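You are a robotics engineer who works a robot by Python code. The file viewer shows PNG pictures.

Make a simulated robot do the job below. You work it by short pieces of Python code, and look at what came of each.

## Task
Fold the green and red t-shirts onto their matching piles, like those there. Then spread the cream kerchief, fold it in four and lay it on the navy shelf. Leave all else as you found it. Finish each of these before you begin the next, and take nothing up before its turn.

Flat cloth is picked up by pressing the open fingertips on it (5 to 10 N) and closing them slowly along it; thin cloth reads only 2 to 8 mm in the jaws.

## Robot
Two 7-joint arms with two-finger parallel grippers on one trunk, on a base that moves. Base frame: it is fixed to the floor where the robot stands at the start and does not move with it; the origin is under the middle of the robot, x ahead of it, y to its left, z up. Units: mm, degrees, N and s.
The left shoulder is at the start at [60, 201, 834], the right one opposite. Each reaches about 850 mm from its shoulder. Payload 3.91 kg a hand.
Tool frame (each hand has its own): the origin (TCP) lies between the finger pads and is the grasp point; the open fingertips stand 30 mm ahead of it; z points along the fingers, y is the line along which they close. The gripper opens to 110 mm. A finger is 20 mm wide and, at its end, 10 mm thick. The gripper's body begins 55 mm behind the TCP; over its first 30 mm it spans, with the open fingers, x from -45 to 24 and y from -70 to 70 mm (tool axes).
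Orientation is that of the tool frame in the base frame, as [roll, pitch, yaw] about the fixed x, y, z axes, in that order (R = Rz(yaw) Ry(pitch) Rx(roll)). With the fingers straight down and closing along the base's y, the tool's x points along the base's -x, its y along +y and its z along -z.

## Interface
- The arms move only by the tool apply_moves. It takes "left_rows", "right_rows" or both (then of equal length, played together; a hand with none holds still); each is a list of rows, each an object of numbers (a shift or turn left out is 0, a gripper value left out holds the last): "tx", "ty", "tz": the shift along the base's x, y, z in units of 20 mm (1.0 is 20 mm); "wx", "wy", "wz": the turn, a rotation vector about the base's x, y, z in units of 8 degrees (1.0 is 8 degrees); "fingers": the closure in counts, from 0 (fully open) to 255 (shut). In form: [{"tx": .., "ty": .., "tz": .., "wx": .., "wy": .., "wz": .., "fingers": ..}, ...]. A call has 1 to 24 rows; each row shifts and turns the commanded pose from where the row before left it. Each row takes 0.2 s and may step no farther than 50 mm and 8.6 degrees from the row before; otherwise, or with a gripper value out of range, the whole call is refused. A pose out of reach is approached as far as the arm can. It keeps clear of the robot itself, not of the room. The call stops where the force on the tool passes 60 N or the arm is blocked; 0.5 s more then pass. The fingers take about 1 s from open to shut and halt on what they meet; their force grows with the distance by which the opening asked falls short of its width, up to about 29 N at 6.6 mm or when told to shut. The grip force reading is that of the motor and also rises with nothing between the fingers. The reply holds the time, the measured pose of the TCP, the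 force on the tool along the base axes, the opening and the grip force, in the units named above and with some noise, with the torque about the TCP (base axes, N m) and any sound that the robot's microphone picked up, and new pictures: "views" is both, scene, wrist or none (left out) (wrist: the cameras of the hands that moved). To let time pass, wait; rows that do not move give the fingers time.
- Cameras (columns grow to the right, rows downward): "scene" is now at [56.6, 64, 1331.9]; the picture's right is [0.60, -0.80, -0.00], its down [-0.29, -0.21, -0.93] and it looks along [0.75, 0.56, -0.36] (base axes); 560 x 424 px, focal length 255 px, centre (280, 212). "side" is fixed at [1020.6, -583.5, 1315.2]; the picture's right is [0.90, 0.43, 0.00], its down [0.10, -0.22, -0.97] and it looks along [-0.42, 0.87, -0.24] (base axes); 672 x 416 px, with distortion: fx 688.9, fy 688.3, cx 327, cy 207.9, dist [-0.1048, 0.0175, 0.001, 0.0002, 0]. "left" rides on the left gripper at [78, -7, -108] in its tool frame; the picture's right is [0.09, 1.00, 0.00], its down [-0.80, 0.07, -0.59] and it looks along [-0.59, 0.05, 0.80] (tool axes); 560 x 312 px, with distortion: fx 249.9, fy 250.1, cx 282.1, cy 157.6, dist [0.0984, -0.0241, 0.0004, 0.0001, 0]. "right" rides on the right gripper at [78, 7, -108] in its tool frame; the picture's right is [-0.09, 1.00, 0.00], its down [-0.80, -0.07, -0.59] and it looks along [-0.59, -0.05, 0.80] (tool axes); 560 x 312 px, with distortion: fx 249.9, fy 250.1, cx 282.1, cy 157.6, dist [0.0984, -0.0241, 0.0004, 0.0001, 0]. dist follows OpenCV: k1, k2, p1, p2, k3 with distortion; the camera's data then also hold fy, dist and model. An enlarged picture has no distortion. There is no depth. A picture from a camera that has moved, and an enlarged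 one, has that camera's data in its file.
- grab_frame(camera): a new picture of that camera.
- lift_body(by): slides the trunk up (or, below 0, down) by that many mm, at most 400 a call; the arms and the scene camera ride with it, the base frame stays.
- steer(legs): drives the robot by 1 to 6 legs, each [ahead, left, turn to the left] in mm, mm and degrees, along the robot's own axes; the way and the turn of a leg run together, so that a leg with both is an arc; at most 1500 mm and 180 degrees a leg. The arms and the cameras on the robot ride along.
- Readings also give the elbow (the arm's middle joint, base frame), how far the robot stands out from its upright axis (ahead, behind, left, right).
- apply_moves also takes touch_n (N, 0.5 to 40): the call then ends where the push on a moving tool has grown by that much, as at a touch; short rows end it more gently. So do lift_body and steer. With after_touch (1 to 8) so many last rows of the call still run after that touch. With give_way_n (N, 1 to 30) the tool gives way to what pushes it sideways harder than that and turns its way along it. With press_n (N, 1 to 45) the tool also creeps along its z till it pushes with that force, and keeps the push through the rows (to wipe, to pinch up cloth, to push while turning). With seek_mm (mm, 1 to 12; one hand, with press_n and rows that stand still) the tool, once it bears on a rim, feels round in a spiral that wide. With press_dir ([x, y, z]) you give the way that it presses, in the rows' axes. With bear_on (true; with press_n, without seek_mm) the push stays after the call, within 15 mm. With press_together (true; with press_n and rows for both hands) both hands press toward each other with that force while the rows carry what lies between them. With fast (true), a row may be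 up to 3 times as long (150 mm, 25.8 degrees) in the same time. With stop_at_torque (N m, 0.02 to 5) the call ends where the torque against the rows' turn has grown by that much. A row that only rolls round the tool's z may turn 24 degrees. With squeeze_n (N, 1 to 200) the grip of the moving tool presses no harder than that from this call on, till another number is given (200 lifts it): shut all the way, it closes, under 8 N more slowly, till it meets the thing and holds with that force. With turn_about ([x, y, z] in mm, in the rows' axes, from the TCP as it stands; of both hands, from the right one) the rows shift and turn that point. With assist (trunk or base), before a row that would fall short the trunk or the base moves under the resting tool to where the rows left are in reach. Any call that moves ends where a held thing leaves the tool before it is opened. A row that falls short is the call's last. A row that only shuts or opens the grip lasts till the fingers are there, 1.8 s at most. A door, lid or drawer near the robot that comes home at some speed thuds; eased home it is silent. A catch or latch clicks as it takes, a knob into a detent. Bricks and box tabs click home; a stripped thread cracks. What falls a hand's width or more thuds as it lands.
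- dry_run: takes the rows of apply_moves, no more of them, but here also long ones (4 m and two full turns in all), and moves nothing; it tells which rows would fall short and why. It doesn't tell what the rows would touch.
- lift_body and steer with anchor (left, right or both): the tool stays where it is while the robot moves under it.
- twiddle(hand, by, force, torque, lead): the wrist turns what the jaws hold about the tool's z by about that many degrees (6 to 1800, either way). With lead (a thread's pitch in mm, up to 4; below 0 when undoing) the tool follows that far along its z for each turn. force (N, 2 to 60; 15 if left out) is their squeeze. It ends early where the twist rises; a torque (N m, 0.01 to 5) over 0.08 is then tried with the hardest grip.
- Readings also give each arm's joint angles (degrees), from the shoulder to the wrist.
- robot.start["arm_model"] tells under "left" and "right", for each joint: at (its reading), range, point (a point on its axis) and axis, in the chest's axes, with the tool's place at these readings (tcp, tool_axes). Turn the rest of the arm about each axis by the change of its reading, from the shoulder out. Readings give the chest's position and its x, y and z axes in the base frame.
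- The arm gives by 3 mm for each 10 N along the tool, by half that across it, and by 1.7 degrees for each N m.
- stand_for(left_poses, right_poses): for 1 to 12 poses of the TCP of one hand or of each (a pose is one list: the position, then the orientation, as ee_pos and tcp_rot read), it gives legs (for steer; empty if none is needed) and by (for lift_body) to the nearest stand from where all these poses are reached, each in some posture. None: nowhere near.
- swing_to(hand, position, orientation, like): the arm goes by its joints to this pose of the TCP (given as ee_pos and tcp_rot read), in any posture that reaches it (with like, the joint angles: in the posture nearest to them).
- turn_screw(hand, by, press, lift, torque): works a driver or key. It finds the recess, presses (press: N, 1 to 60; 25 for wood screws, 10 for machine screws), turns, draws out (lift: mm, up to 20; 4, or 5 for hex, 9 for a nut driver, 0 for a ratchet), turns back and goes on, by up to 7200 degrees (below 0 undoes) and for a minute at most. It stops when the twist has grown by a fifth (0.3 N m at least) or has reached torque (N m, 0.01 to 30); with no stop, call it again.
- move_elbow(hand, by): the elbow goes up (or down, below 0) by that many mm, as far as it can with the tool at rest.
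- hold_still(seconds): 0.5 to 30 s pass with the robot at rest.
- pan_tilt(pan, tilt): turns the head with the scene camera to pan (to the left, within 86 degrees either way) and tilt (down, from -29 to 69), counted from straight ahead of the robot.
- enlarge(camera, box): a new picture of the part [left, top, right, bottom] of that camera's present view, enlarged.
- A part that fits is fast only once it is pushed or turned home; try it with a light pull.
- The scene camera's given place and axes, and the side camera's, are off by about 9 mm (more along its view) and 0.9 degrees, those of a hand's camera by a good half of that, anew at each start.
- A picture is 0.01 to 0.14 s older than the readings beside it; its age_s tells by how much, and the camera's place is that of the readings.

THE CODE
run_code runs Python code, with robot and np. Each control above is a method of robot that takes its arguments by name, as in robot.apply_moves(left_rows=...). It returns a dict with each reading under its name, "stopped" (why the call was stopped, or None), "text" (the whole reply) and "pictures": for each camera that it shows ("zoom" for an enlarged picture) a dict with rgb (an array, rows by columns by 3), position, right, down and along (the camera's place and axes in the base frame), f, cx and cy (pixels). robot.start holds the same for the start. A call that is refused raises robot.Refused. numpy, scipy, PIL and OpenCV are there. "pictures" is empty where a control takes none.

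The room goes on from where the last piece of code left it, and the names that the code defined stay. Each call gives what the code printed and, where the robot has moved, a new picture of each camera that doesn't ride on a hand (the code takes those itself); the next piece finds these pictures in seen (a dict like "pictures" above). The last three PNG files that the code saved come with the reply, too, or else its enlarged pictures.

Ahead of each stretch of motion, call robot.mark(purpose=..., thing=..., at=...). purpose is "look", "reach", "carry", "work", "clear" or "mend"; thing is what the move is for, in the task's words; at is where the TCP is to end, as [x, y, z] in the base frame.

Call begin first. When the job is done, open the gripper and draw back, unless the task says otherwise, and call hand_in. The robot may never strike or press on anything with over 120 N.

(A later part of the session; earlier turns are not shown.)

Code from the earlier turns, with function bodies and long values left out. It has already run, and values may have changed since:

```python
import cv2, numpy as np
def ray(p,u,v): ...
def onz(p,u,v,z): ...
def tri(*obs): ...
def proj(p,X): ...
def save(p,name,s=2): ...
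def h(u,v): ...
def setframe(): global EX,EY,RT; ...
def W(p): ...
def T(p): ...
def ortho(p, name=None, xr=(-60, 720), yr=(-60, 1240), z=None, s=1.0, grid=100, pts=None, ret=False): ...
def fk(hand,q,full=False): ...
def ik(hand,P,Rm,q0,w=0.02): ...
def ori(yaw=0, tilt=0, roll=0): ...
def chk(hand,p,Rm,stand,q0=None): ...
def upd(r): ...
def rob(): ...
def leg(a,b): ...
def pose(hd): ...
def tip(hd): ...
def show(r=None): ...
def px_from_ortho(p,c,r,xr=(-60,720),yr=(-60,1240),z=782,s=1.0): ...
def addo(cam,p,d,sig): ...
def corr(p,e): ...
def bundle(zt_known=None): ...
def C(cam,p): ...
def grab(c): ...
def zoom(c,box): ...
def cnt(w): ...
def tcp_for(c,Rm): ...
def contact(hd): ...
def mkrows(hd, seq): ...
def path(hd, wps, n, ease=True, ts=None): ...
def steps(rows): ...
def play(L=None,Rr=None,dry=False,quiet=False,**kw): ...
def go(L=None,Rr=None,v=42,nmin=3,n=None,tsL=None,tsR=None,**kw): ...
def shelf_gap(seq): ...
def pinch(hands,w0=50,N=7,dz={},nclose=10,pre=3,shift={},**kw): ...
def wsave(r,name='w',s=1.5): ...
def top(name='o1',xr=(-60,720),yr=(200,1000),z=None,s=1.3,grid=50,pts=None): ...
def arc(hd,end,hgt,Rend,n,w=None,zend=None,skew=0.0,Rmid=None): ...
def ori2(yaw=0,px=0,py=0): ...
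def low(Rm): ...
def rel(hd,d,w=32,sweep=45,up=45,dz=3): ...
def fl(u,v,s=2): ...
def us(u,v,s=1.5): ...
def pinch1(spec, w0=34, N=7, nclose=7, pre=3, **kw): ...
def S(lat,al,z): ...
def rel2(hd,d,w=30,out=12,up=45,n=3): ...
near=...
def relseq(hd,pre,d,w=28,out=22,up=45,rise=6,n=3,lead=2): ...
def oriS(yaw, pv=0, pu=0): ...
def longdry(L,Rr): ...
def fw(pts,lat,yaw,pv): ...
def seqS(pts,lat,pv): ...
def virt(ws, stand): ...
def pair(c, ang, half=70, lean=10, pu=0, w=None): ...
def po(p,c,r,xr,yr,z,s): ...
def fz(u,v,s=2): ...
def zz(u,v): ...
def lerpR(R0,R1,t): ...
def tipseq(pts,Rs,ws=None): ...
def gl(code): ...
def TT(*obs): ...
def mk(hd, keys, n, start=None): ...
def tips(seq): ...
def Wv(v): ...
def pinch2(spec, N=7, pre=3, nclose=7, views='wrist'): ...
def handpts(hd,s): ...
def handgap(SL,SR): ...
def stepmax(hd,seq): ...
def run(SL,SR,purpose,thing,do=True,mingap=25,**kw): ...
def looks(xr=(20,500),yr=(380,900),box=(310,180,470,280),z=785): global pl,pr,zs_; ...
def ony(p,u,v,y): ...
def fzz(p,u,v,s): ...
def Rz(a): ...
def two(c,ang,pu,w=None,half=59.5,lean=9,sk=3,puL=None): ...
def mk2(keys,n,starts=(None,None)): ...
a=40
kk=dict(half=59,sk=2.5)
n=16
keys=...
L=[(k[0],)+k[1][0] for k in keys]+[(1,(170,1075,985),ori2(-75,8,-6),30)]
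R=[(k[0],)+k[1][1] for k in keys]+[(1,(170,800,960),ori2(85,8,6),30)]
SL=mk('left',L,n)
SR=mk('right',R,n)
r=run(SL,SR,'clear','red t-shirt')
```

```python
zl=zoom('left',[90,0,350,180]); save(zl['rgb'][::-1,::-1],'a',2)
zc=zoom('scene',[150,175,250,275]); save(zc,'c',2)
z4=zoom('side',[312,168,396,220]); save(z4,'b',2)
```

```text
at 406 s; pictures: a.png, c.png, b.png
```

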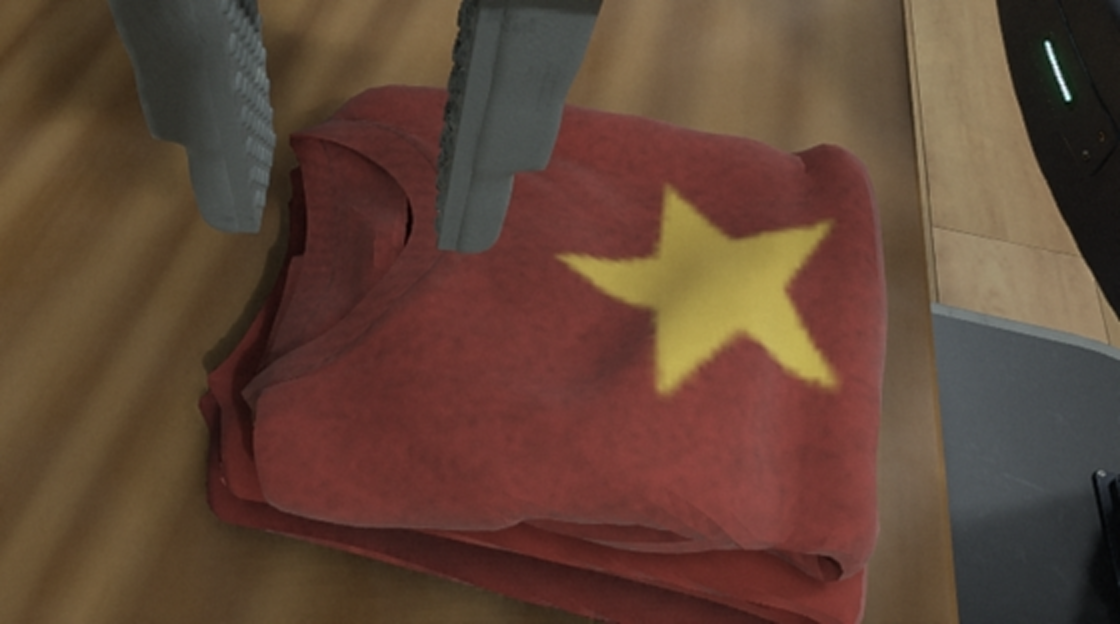

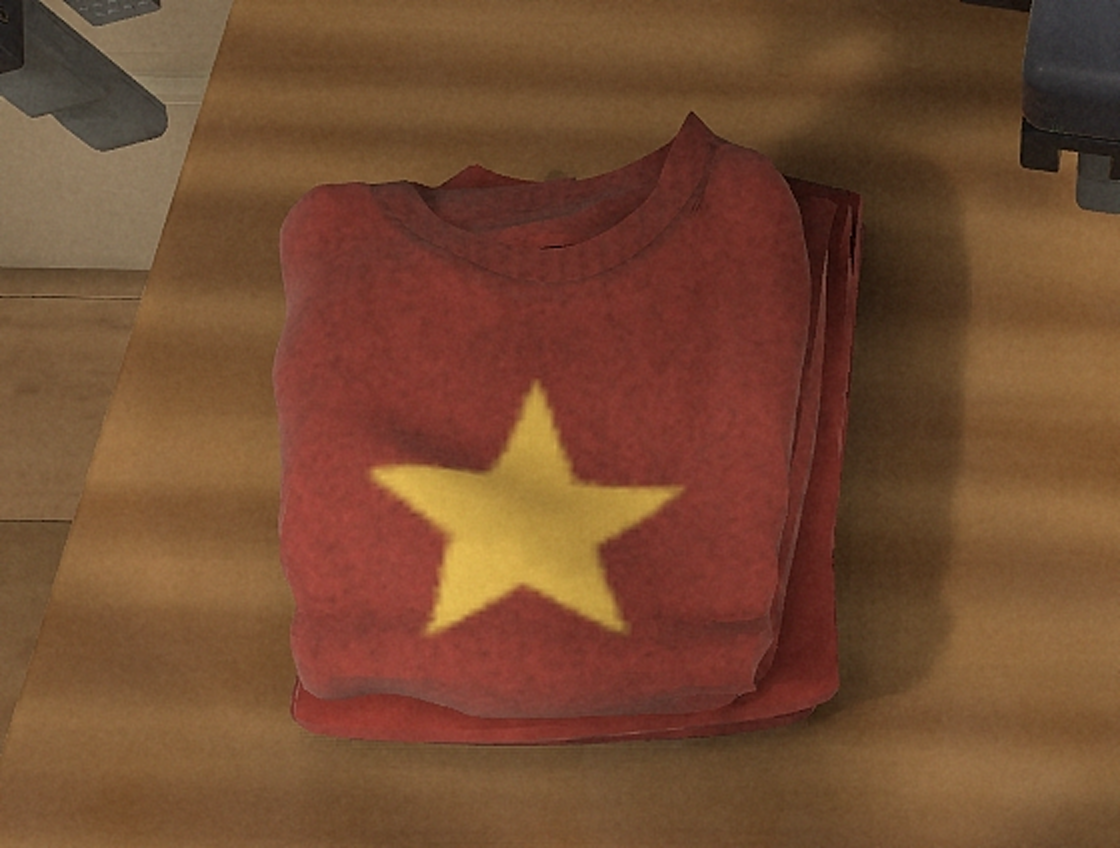

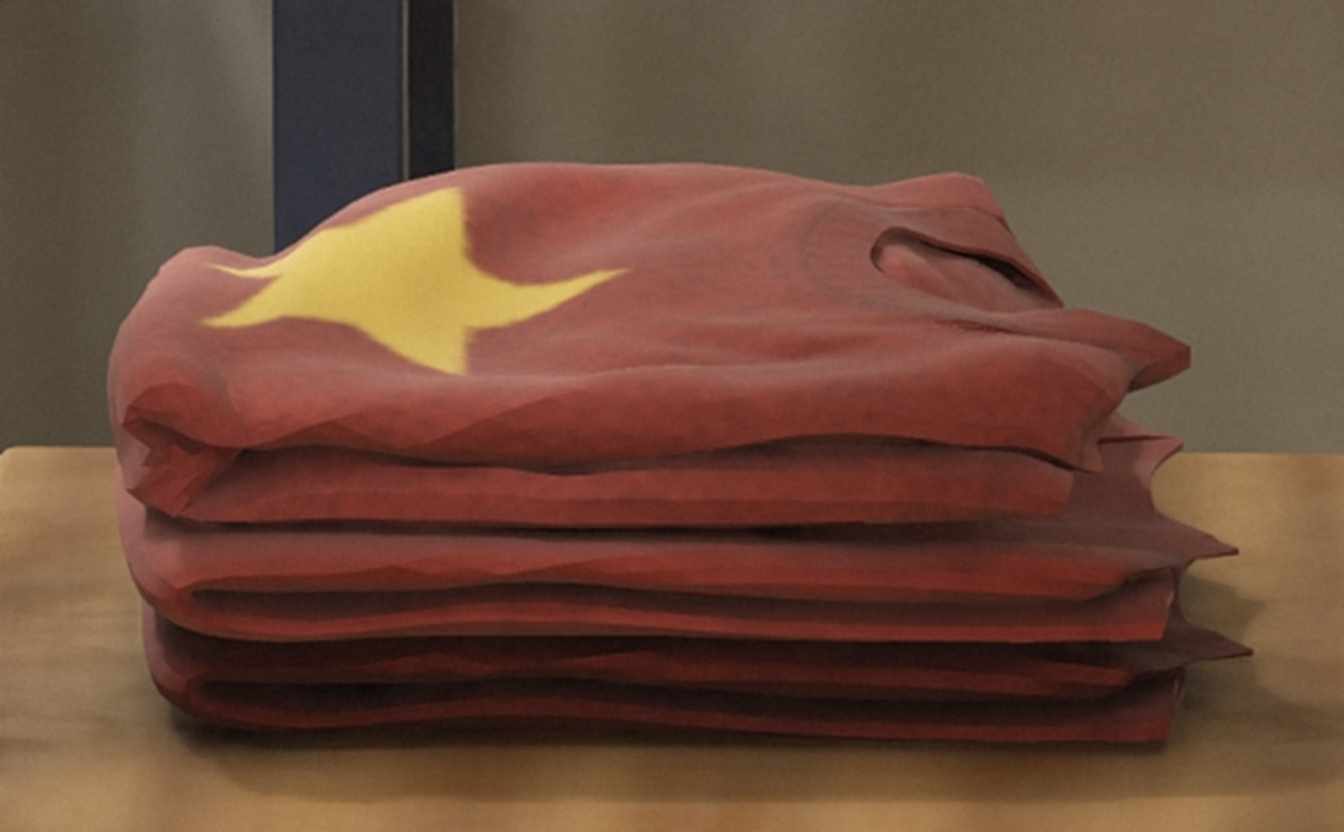

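```python
pts={'star top':((536,378),(632,268),(555,256)),'star left':((368,472),(458,188),(664,395)),'star right':((686,488),(465,376),(668,184)),'star bl':((425,635),(212,266),(838,388)),'star br':((628,632),(202,324),(834,220)),'collar R':((692,112),(1190,352),(291,137))}
for k,(a,b,c) in pts.items():
    print(k,TT((zc,a[0]/2,a[1]/2),(z4,b[0]/2,b[1]/2)),TT((zc,a[0]/2,a[1]/2),(zl,*fzz(zl,c[0],c[1],2))))
print('hump',ony(z4,520/2,163/2,1035),ony(z4,700/2,165/2,1045),'shoulder',ony(z4,960/2,174/2,1065))
print('pile top right edge',ony(z4,700/2,545/2,905),'pile collar L',ony(z4,1183/2,438/2,1038))
```

```text
star top (array([142.3, 991.7, 853.4]), [0.4, 0.4]) (array([140.4, 990.1, 857.1]), [0.5, 0.5])
star left (array([ 105.1, 1035.9,  860.4]), [0.9, 0.9]) (array([ 102.3, 1032.8,  866. ]), [0.8, 0.8])
star right (array([109.8, 940.9, 841.9]), [0.7, 0.7]) (array([108.3, 939.7, 844.8]), [0.6, 0.6])
star bl (array([  55.7, 1011.8,  848.9]), [0.7, 0.7]) (array([  54.3, 1009.3,  853.2]), [1.2, 1.2])
star br (array([ 57.2, 949.4, 850.3]), [0.6, 0.6]) (array([ 55.7, 947.9, 853.9]), [0.6, 0.6])
collar R (array([254.1, 958.8, 843.9]), [0.4, 0.4]) (array([251. , 957.6, 847.3]), [0.2, 0.2])
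hump [ 118.8 1035.   866.4] [ 155.8 1045.   864.2] shoulder [ 209.8 1065.   858.5]
pile top right edge [157.6 905.  816.6] pile collar L [ 256.1 1038.   808.5]
at 406 s; pictures: none, as the robot has not moved
```

```python
n=9
SL=mk('left',[(0.5,(205,1130,930),ori2(-98,0,-22),50),(1,(225,1135,862),ori2(-112,-14,-40),70)],n)
r=run(SL,None,'look','red t-shirt on its pile',views='wrist')
if r:
    pl=grab('left'); save(pl['rgb'][::-1,::-1],'a',2.3)
    zl=zoom('left',[100,60,330,210]); save(zl['rgb'][::-1,::-1],'b',2.2)
```

```text
left step 27 6.1 shelf 708 end [ 225. 1135.  862.]
hand gap 181
{'left_rows': [27.5, 6.1]}
every row is in reach
stopped: None
   left joints allow a turn about the tool's z of: [20.0, -340.0] | stops so far: 1
t 407.8 rob [-216.5  757.1    0.1] chest z 1035.0
  left tip [ 224.8 1135.9  861.5] zaxis [-0.19, -0.65, -0.74] yaxis [0.96, -0.29, 0.01] w 70.2 gf 0.0 F [-0.6 -0.5  0. ] q [19, 48, -31, 69, 29, 92, -156] elb [  79. 1117. 1220.]
  right tip [169.9 800.1 960.1] zaxis [0.13, 0.1, -0.99] yaxis [-0.99, 0.08, -0.13] w 30.2 gf 0.0 F [-0.4  0.3 -0.5] q [-15, 34, 34, 105, -40, 58, -16] elb [  25.  510. 1317.]
at 408 s; pictures: scene, side, a.png, b.png
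```

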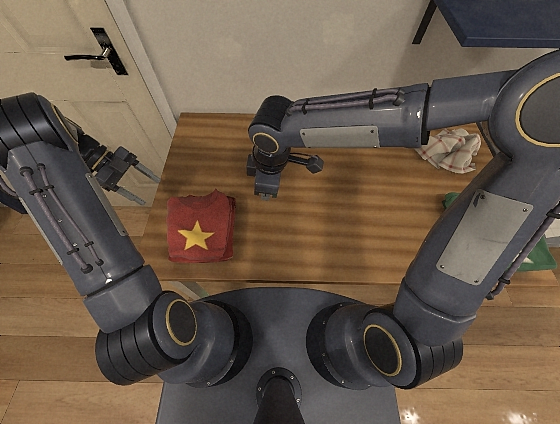

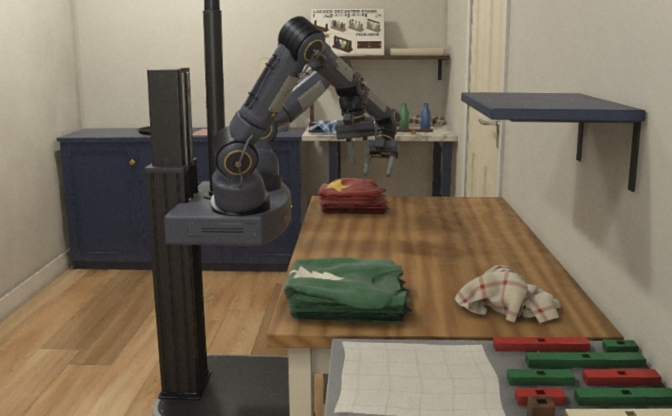

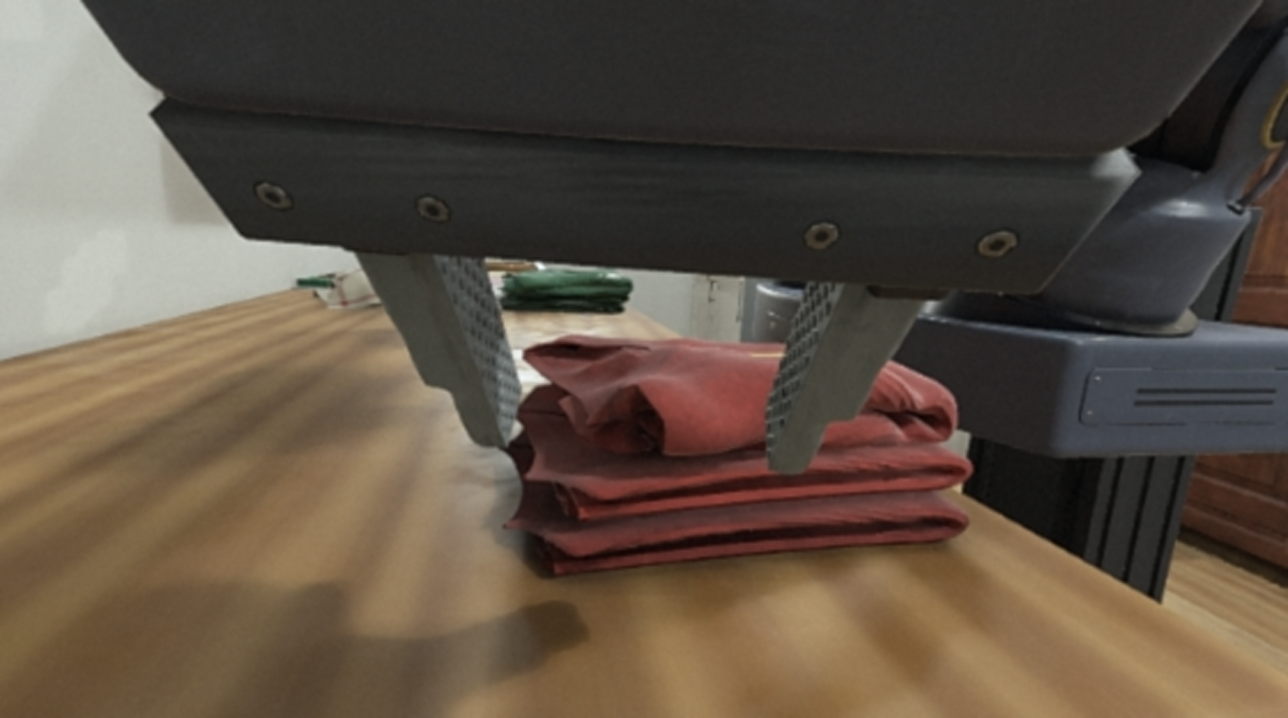

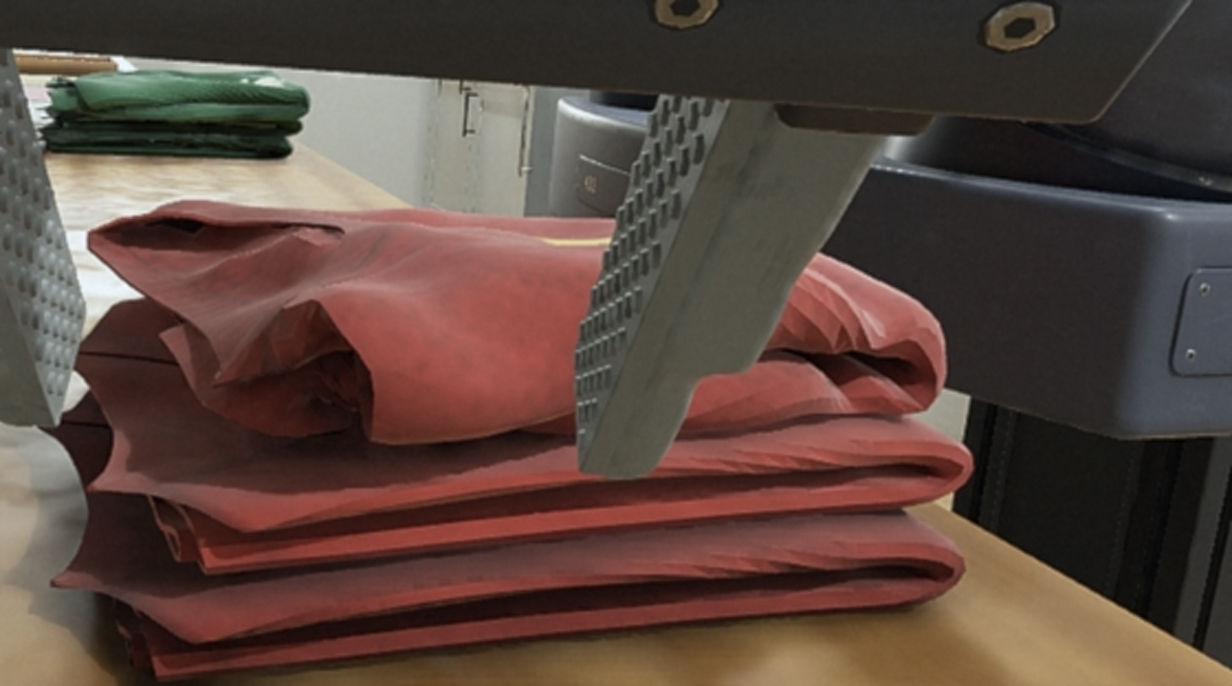

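```python
import cv2
zl=zoom('left',[225,90,330,165])
im=cv2.resize(np.ascontiguousarray(zl['rgb'][::-1,::-1]),None,fx=2.2,fy=2.2,interpolation=cv2.INTER_CUBIC)
im=np.clip((im/255.)**0.65*255,0,255).astype(np.uint8)
H,Wd=zl['rgb'].shape[:2]
for p in [(222,y,820) for y in (910,945,980,1015,1050)]+[(170,1050,820)]:
    u,v=proj(zl,W(np.array(p,float)))[0]; c=(int((Wd-1-u)*2.2),int((H-1-v)*2.2))
    cv2.circle(im,c,5,(0,255,255),1); cv2.putText(im,f'{p[0]},{p[1]}',(c[0]+5,c[1]+18),0,0.45,(0,255,255),1)
save(im,'a',1)
```

```text
at 408 s; pictures: a.png
```

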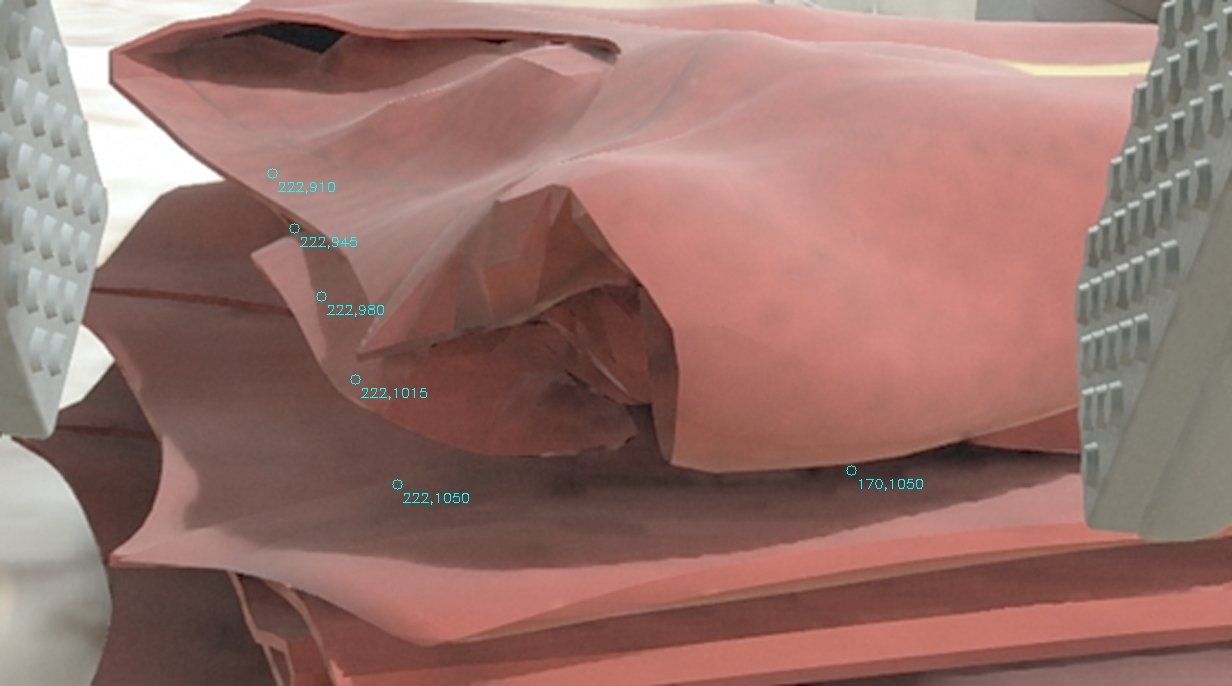

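```python
kk=dict(half=56,sk=1,lean=10)
a_,b_=two((45,980,872),-88,0,37,**kk)
n=14
SL=mk('left',[(0.45,(150,1090,925),ori2(-98,-4,-20),45),(0.8,(60,1042,905),a_[1],37),(1,)+a_],n)
SR=mk('right',[(0.45,(110,860,935),ori2(88,4,9),34),(0.8,(55,916,905),b_[1],37),(1,)+b_],n)
r=run(SL,SR,'mend','red t-shirt on its pile')
if r:
    pl=grab('left'); pr=grab('right')
    near('left',pl,'a',z=835,R=60); near('right',pr,'b',z=835,R=60)
    z4=zoom('side',[300,150,400,225]); save(z4,'c',1.6)
```

```text
left step 26 3.8 shelf 711 end [  44. 1036.  872.]
right step 19 1.1 shelf 389 end [ 46. 924. 872.]
hand gap 29
{'left_rows': [26.1, 3.8], 'right_rows': [19.4, 1.1]}
every row is in reach
stopped: None
   left joints allow a turn about the tool's z of: [70.0, -340.0] | right joints allow a turn about the tool's z of: [240.0, -190.0] | stops so far: 1
t 411.1 rob [-216.5  757.1    0.1] chest z 1035.2
  left tip [  43.4 1035.7  872.2] zaxis [0.01, -0.17, -0.98] yaxis [1.0, 0.04, 0.0] w 38.7 gf 0.2 F [-0.4 -0.7 -0.5] q [-22, 2, -46, 137, -12, 38, -102] elb [-146. 1072. 1354.]
  right tip [ 45.6 923.7 872.4] zaxis [-0.0, 0.17, -0.99] yaxis [-1.0, -0.03, -0.0] w 36.1 gf 0.1 F [-0.2  0.3  0.7] q [-34, 51, 31, 107, -44, 45, 2] elb [  61.  628. 1285.]
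at 411 s; pictures: scene, side, a.png, b.png, c.png
```

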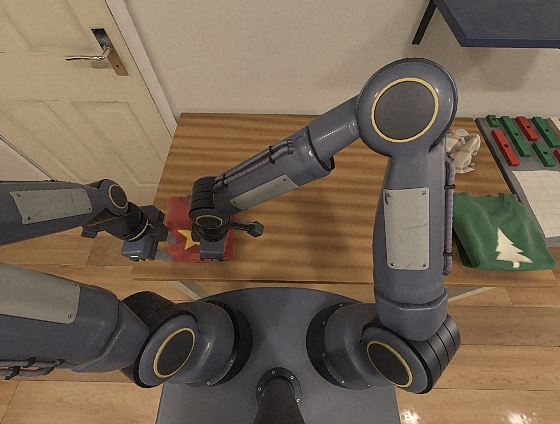

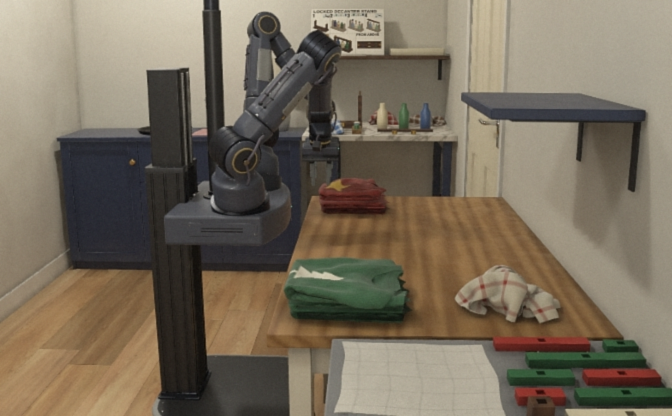

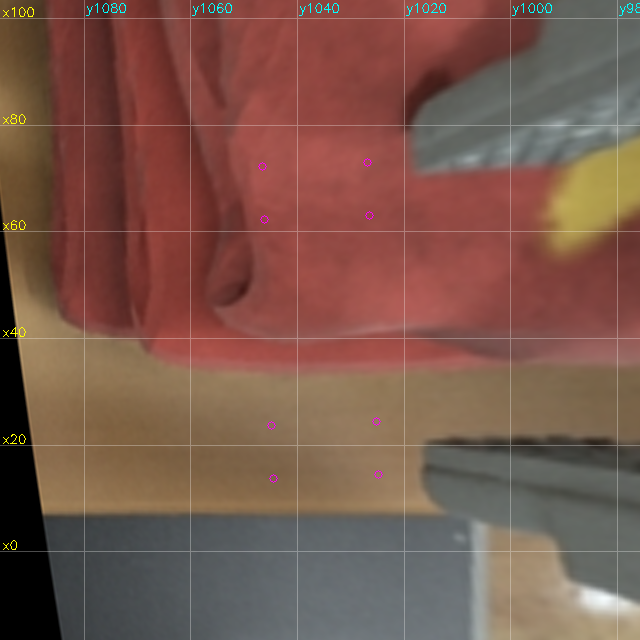

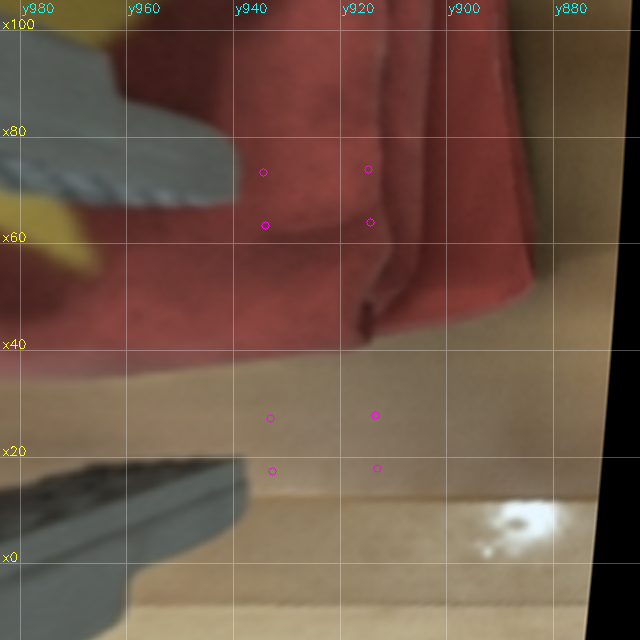

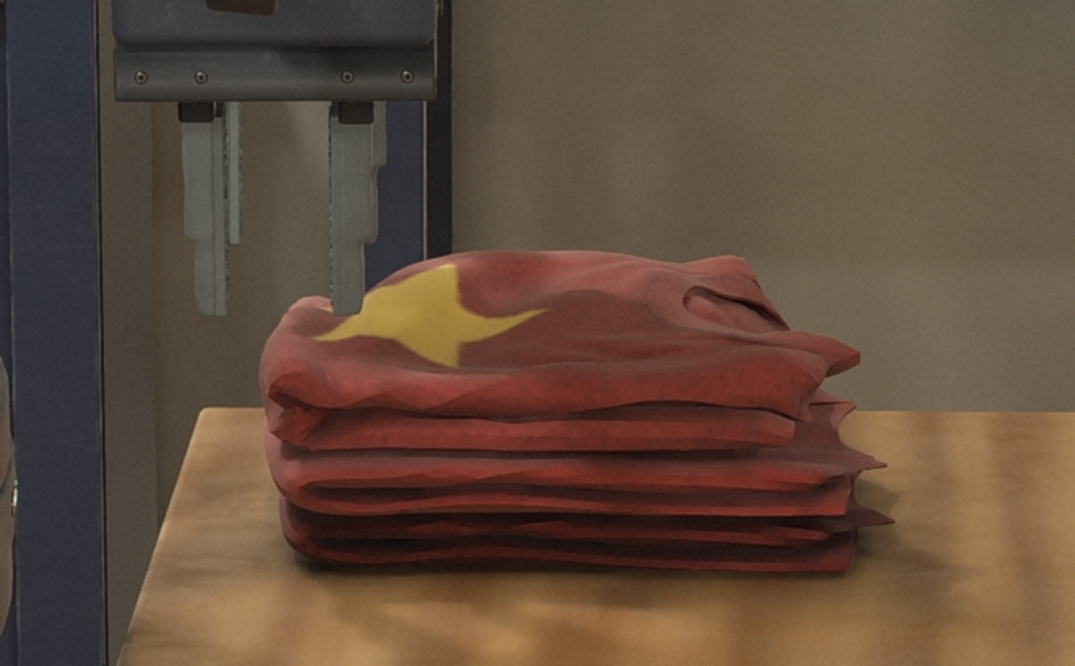

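```python
kk=dict(half=55,sk=0,lean=10)
a_,b_=two((47,982,838),-88,0,None,**kk)
SL=mk('left',[(1,)+a_],4); SR=mk('right',[(1,)+b_],4)
r=run(SL,SR,'mend','red t-shirt on its pile')
if r:
    r=pinch2({'left':(15,0.5),'right':(14,0.5)},N=5.5,pre=4,nclose=8)
    looks(box=(300,150,420,240),xr=(0,380),yr=(780,1180),z=830)
```

```text
left step 12 0.0 shelf 715 end [  45. 1037.  838.]
right step 12 0.1 shelf 547 end [ 49. 927. 838.]
hand gap 27
{'left_rows': [11.8, 0.0], 'right_rows': [12.0, 0.1]}
every row is in reach
stopped: None
   left joints allow a turn about the tool's z of: [70.0, -280.0] | right joints allow a turn about the tool's z of: [240.0, -190.0] | stops so far: 1
t 412.5 rob [-216.5  757.1    0.1] chest z 1035.2
  left tip [  45.6 1036.9  838.6] zaxis [0.01, -0.18, -0.98] yaxis [1.0, 0.04, -0.0] w 38.7 gf 0.1 F [-0.1 -0.6  0. ] q [-17, 12, -46, 138, 1, 28, -117] elb [ -89. 1055. 1353.]
  right tip [ 49.5 927.  837.6] zaxis [-0.01, 0.18, -0.98] yaxis [-1.0, -0.04, 0.0] w 36.1 gf 0.1 F [-0.4  0.4  1.1] q [-35, 56, 29, 107, -48, 40, 4] elb [  74.  645. 1268.]
stopped: None
   left joints allow a turn about the tool's z of: [80.0, -290.0] | right joints allow a turn about the tool's z of: [250.0, -190.0] | stops so far: 1
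t 415.5 rob [-216.6  757.2    0.1] chest z 1035.3
  left tip [  59.4 1037.   830.9] zaxis [0.0, -0.18, -0.98] yaxis [1.0, 0.04, -0.01] w 7.3 gf 13.4 F [-2.7 -0.4  4.4] q [-14, 16, -42, 136, 5, 28, -119] elb [ -66. 1052. 1348.]
  right tip [ 62.  927.3 830.8] zaxis [-0.01, 0.17, -0.98] yaxis [-1.0, -0.04, 0.01] w 5.2 gf 28.8 F [-1.7  0.3  5.5] q [-33, 57, 28, 105, -48, 41, 2] elb [  83.  644. 1260.]
at 416 s; pictures: scene, side, b.png, a.png, c.png
```

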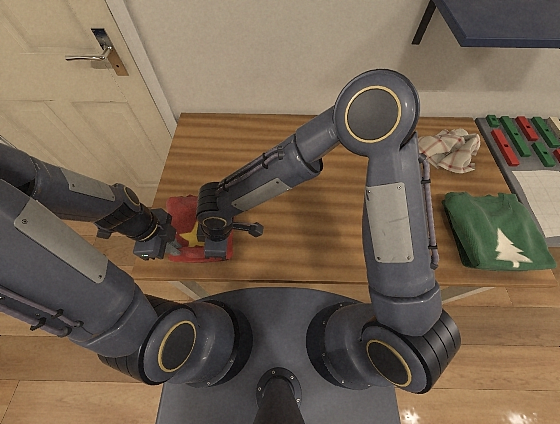

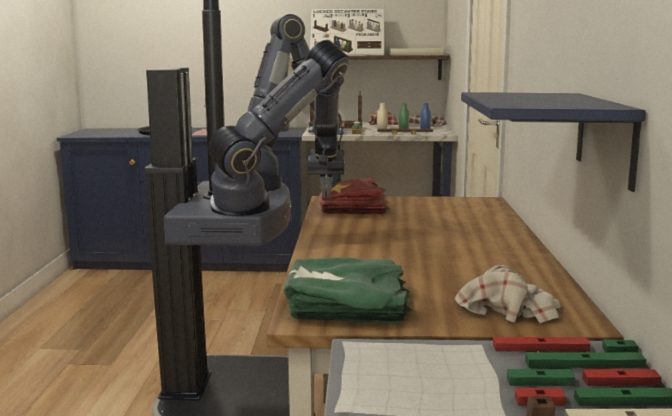

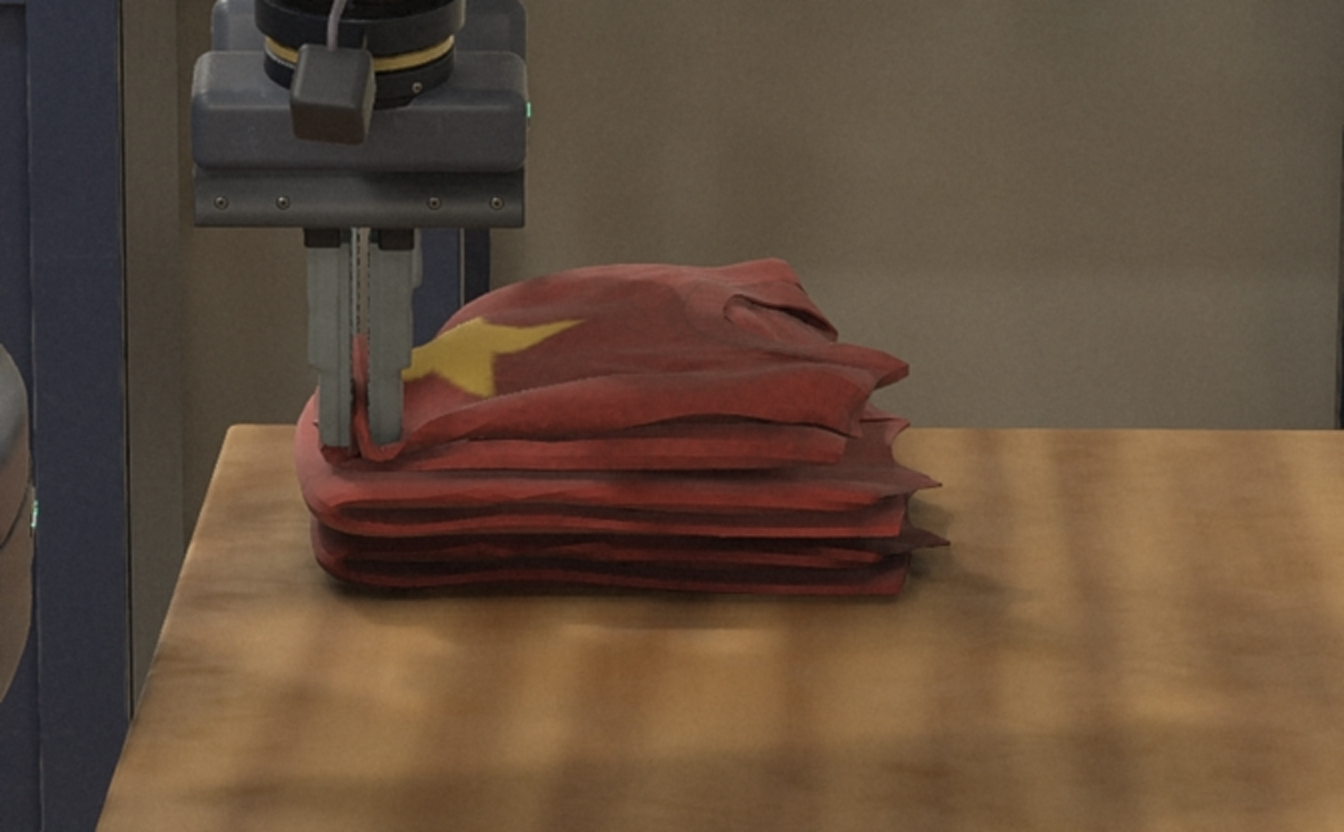

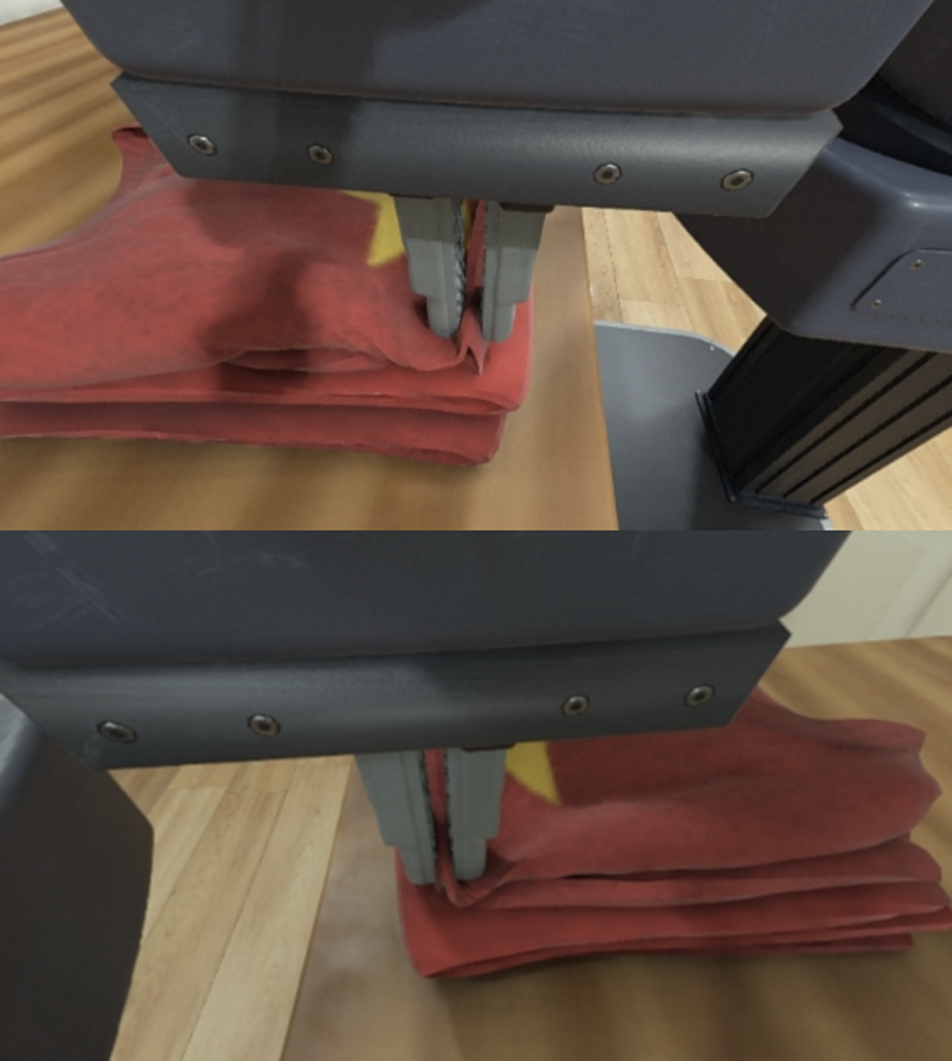

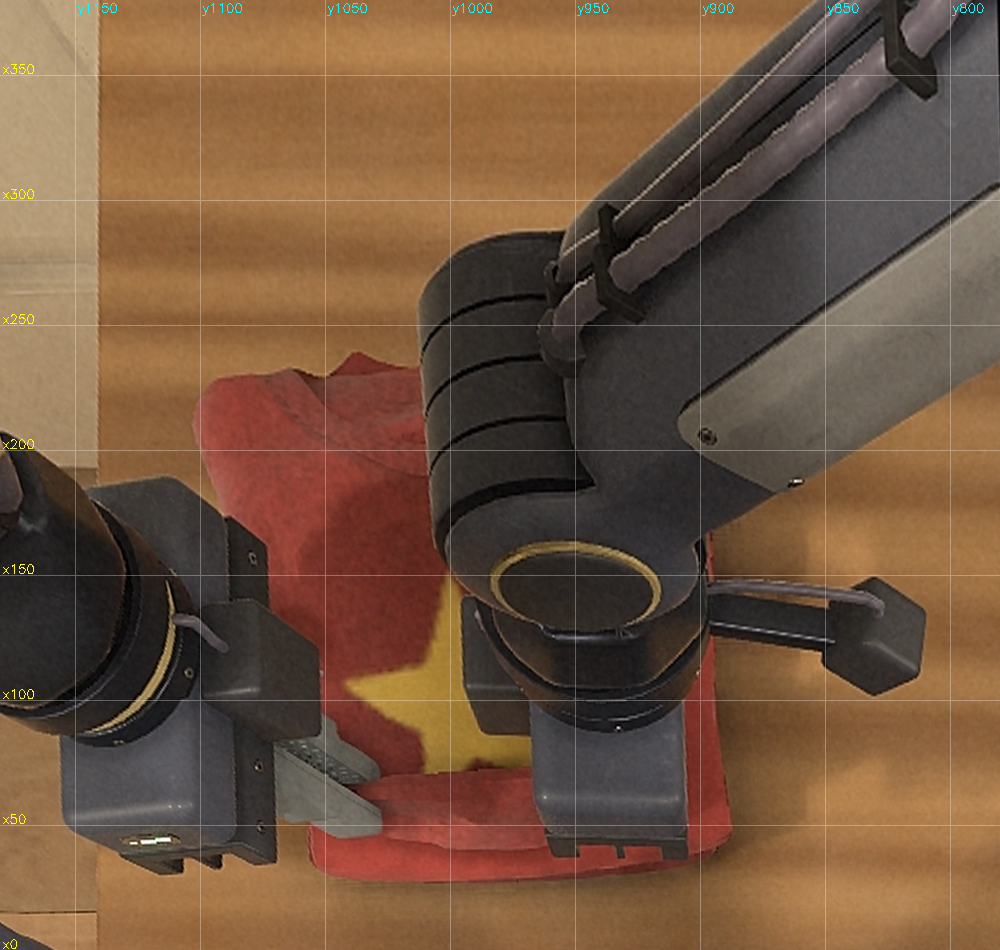

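```python
keys=[(0.18,two((78,982,885),-88,10,**kk)),(0.38,two((140,982,965),-88,22,**kk)),(0.62,two((235,982,1045),-88,32,**kk)),(0.82,two((310,981,1040),-88,38,**kk)),(1,two((338,980,1002),-88,40,**kk))]
SL,SR=mk2(keys,17)
r=run(SL,SR,'mend','red t-shirt on its pile')
if r: looks(box=(310,110,450,230),xr=(0,380),yr=(780,1180),z=818)
```

```text
left step 33 3.5 shelf 635 end [ 336. 1035. 1002.]
right step 33 3.5 shelf 439 end [ 340.  925. 1002.]
hand gap 7
{'left_rows': [33.4, 3.5], 'right_rows': [33.4, 3.5]}
every row is in reach
stopped: None
   left joints allow a turn about the tool's z of: [130.0, -330.0] | right joints allow a turn about the tool's z of: [250.0, -170.0] | stops so far: 1
t 419.4 rob [-216.5  757.1    0.1] chest z 1035.3
  left tip [ 336.9 1035.8  999.8] zaxis [0.65, -0.1, -0.76] yaxis [0.76, 0.13, 0.63] w 6.8 gf 10.9 F [ 0.5  0.2 -0.2] q [-17, 15, -28, 108, 10, 18, -108] elb [ -77. 1050. 1351.]
  right tip [ 340.8  925.4 1000.2] zaxis [0.64, 0.16, -0.75] yaxis [-0.77, 0.08, -0.64] w 4.9 gf 28.4 F [-1.5  0.5 -2.4] q [-37, 50, 14, 80, -69, 47, -2] elb [  52.  631. 1293.]
at 421 s; pictures: scene, side, b.png, a.png, c.png
```

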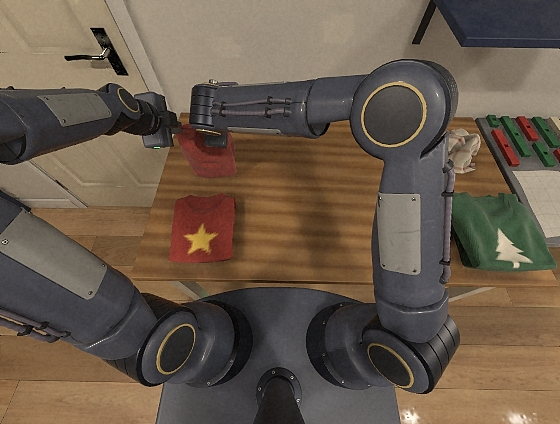

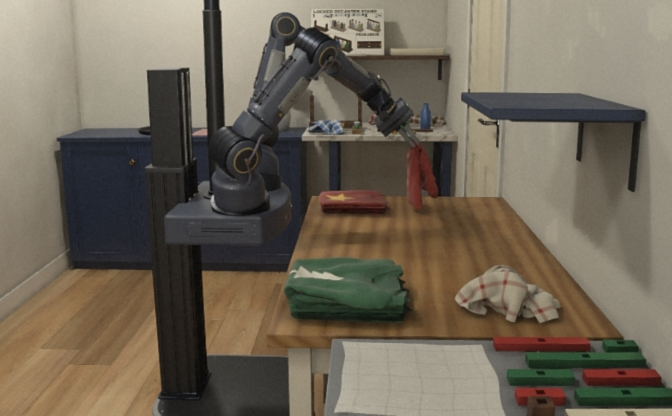

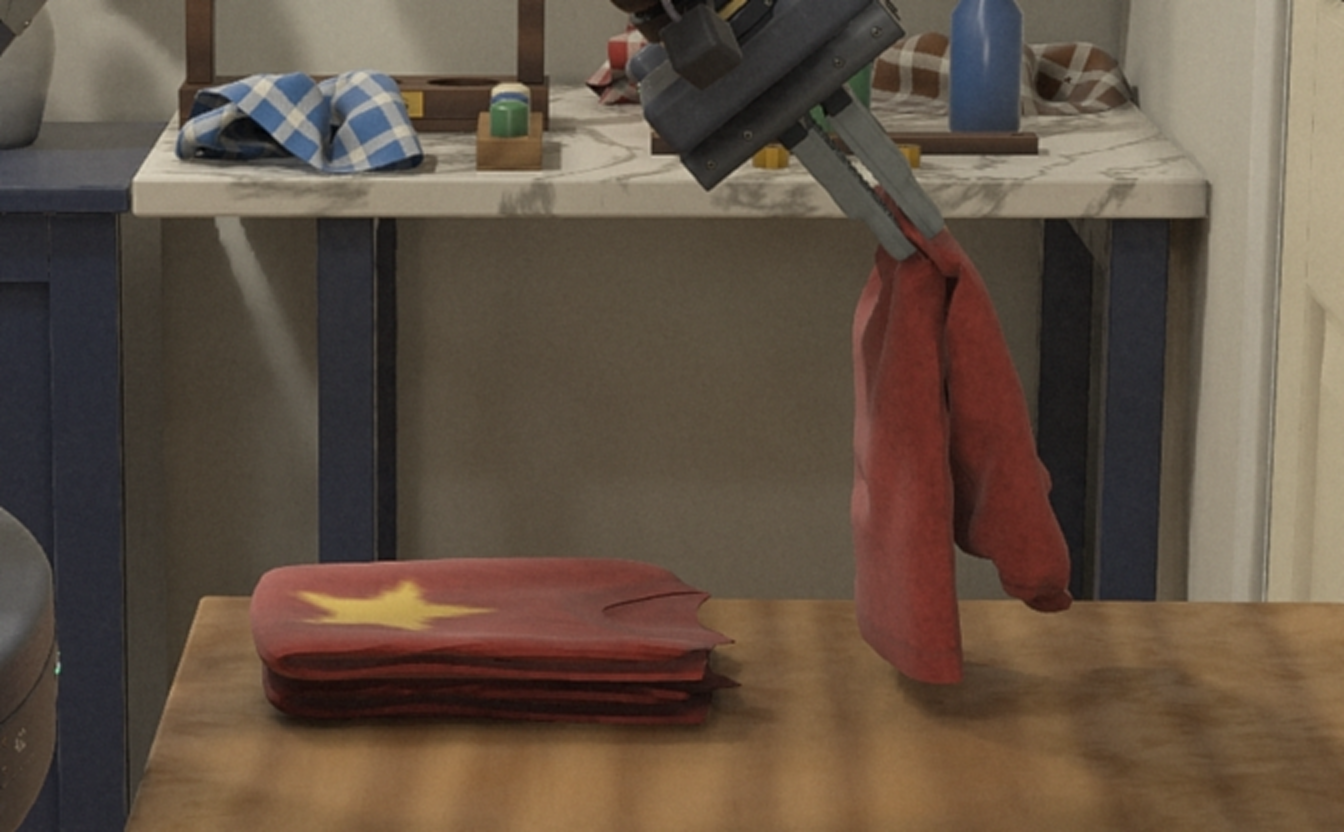

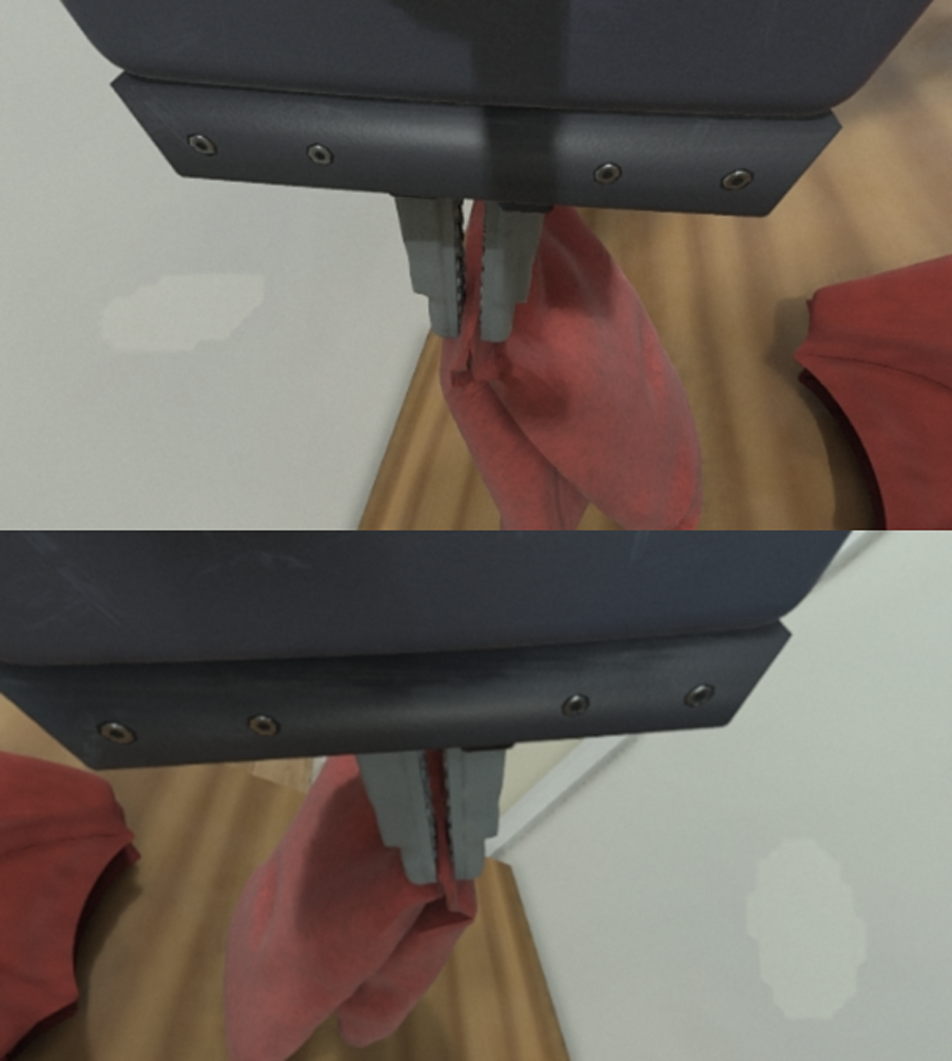

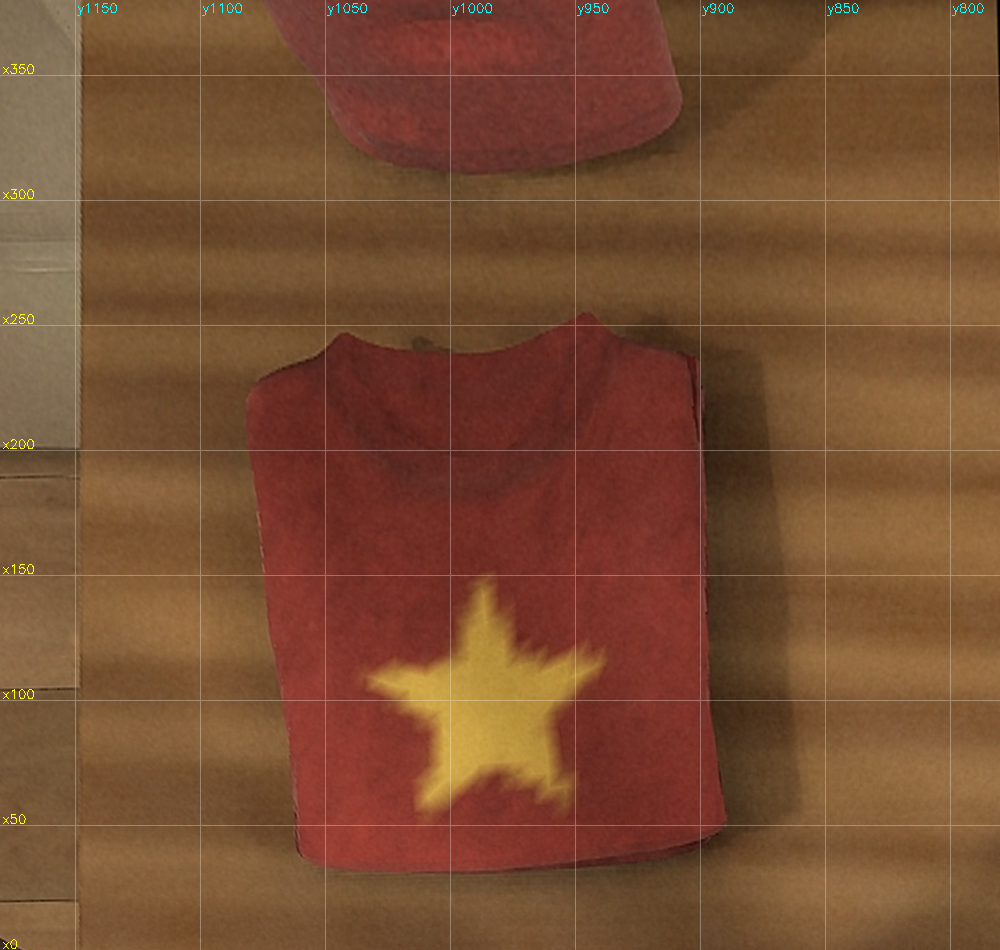

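```python
keys=[(0.22,two((268,979,1003),-88.5,38,**kk)),(0.42,two((198,979,990),-89,36,**kk)),(0.66,two((122,978,935),-89,30,**kk)),(0.86,two((74,977,874),-89,23,**kk)),(1,two((54,977,843),-89,20,**kk))]
SL,SR=mk2(keys,19)
r=run(SL,SR,'carry','red t-shirt onto the red pile')
if r: looks(box=(300,150,420,240),xr=(0,380),yr=(780,1180),z=840)
```

```text
left step 22 1.8 shelf 637 end [  53. 1032.  843.]
right step 22 1.8 shelf 442 end [ 55. 922. 843.]
hand gap 7
{'left_rows': [21.7, 1.8], 'right_rows': [22.0, 1.8]}
every row is in reach
stopped: None
   left joints allow a turn about the tool's z of: [120.0, -320.0] | right joints allow a turn about the tool's z of: [70.0, -210.0] | stops so far: 1
t 425.2 rob [-216.5  757.1    0.1] chest z 1035.0
  left tip [  53.4 1031.5  843.5] zaxis [0.35, -0.16, -0.92] yaxis [0.94, 0.08, 0.34] w 6.5 gf 11.3 F [ 0.6 -0.1 -0.2] q [-83, -5, -115, 150, -18, 5, -107] elb [-163. 1106. 1341.]
  right tip [ 54.9 921.3 843.9] zaxis [0.34, 0.17, -0.93] yaxis [-0.94, 0.05, -0.34] w 4.9 gf 28.6 F [-0.5  0.5 -1. ] q [-53, 52, 17, 115, -72, 37, 39] elb [   2.  687. 1305.]
at 425 s; pictures: scene, side, b.png, a.png, c.png
```

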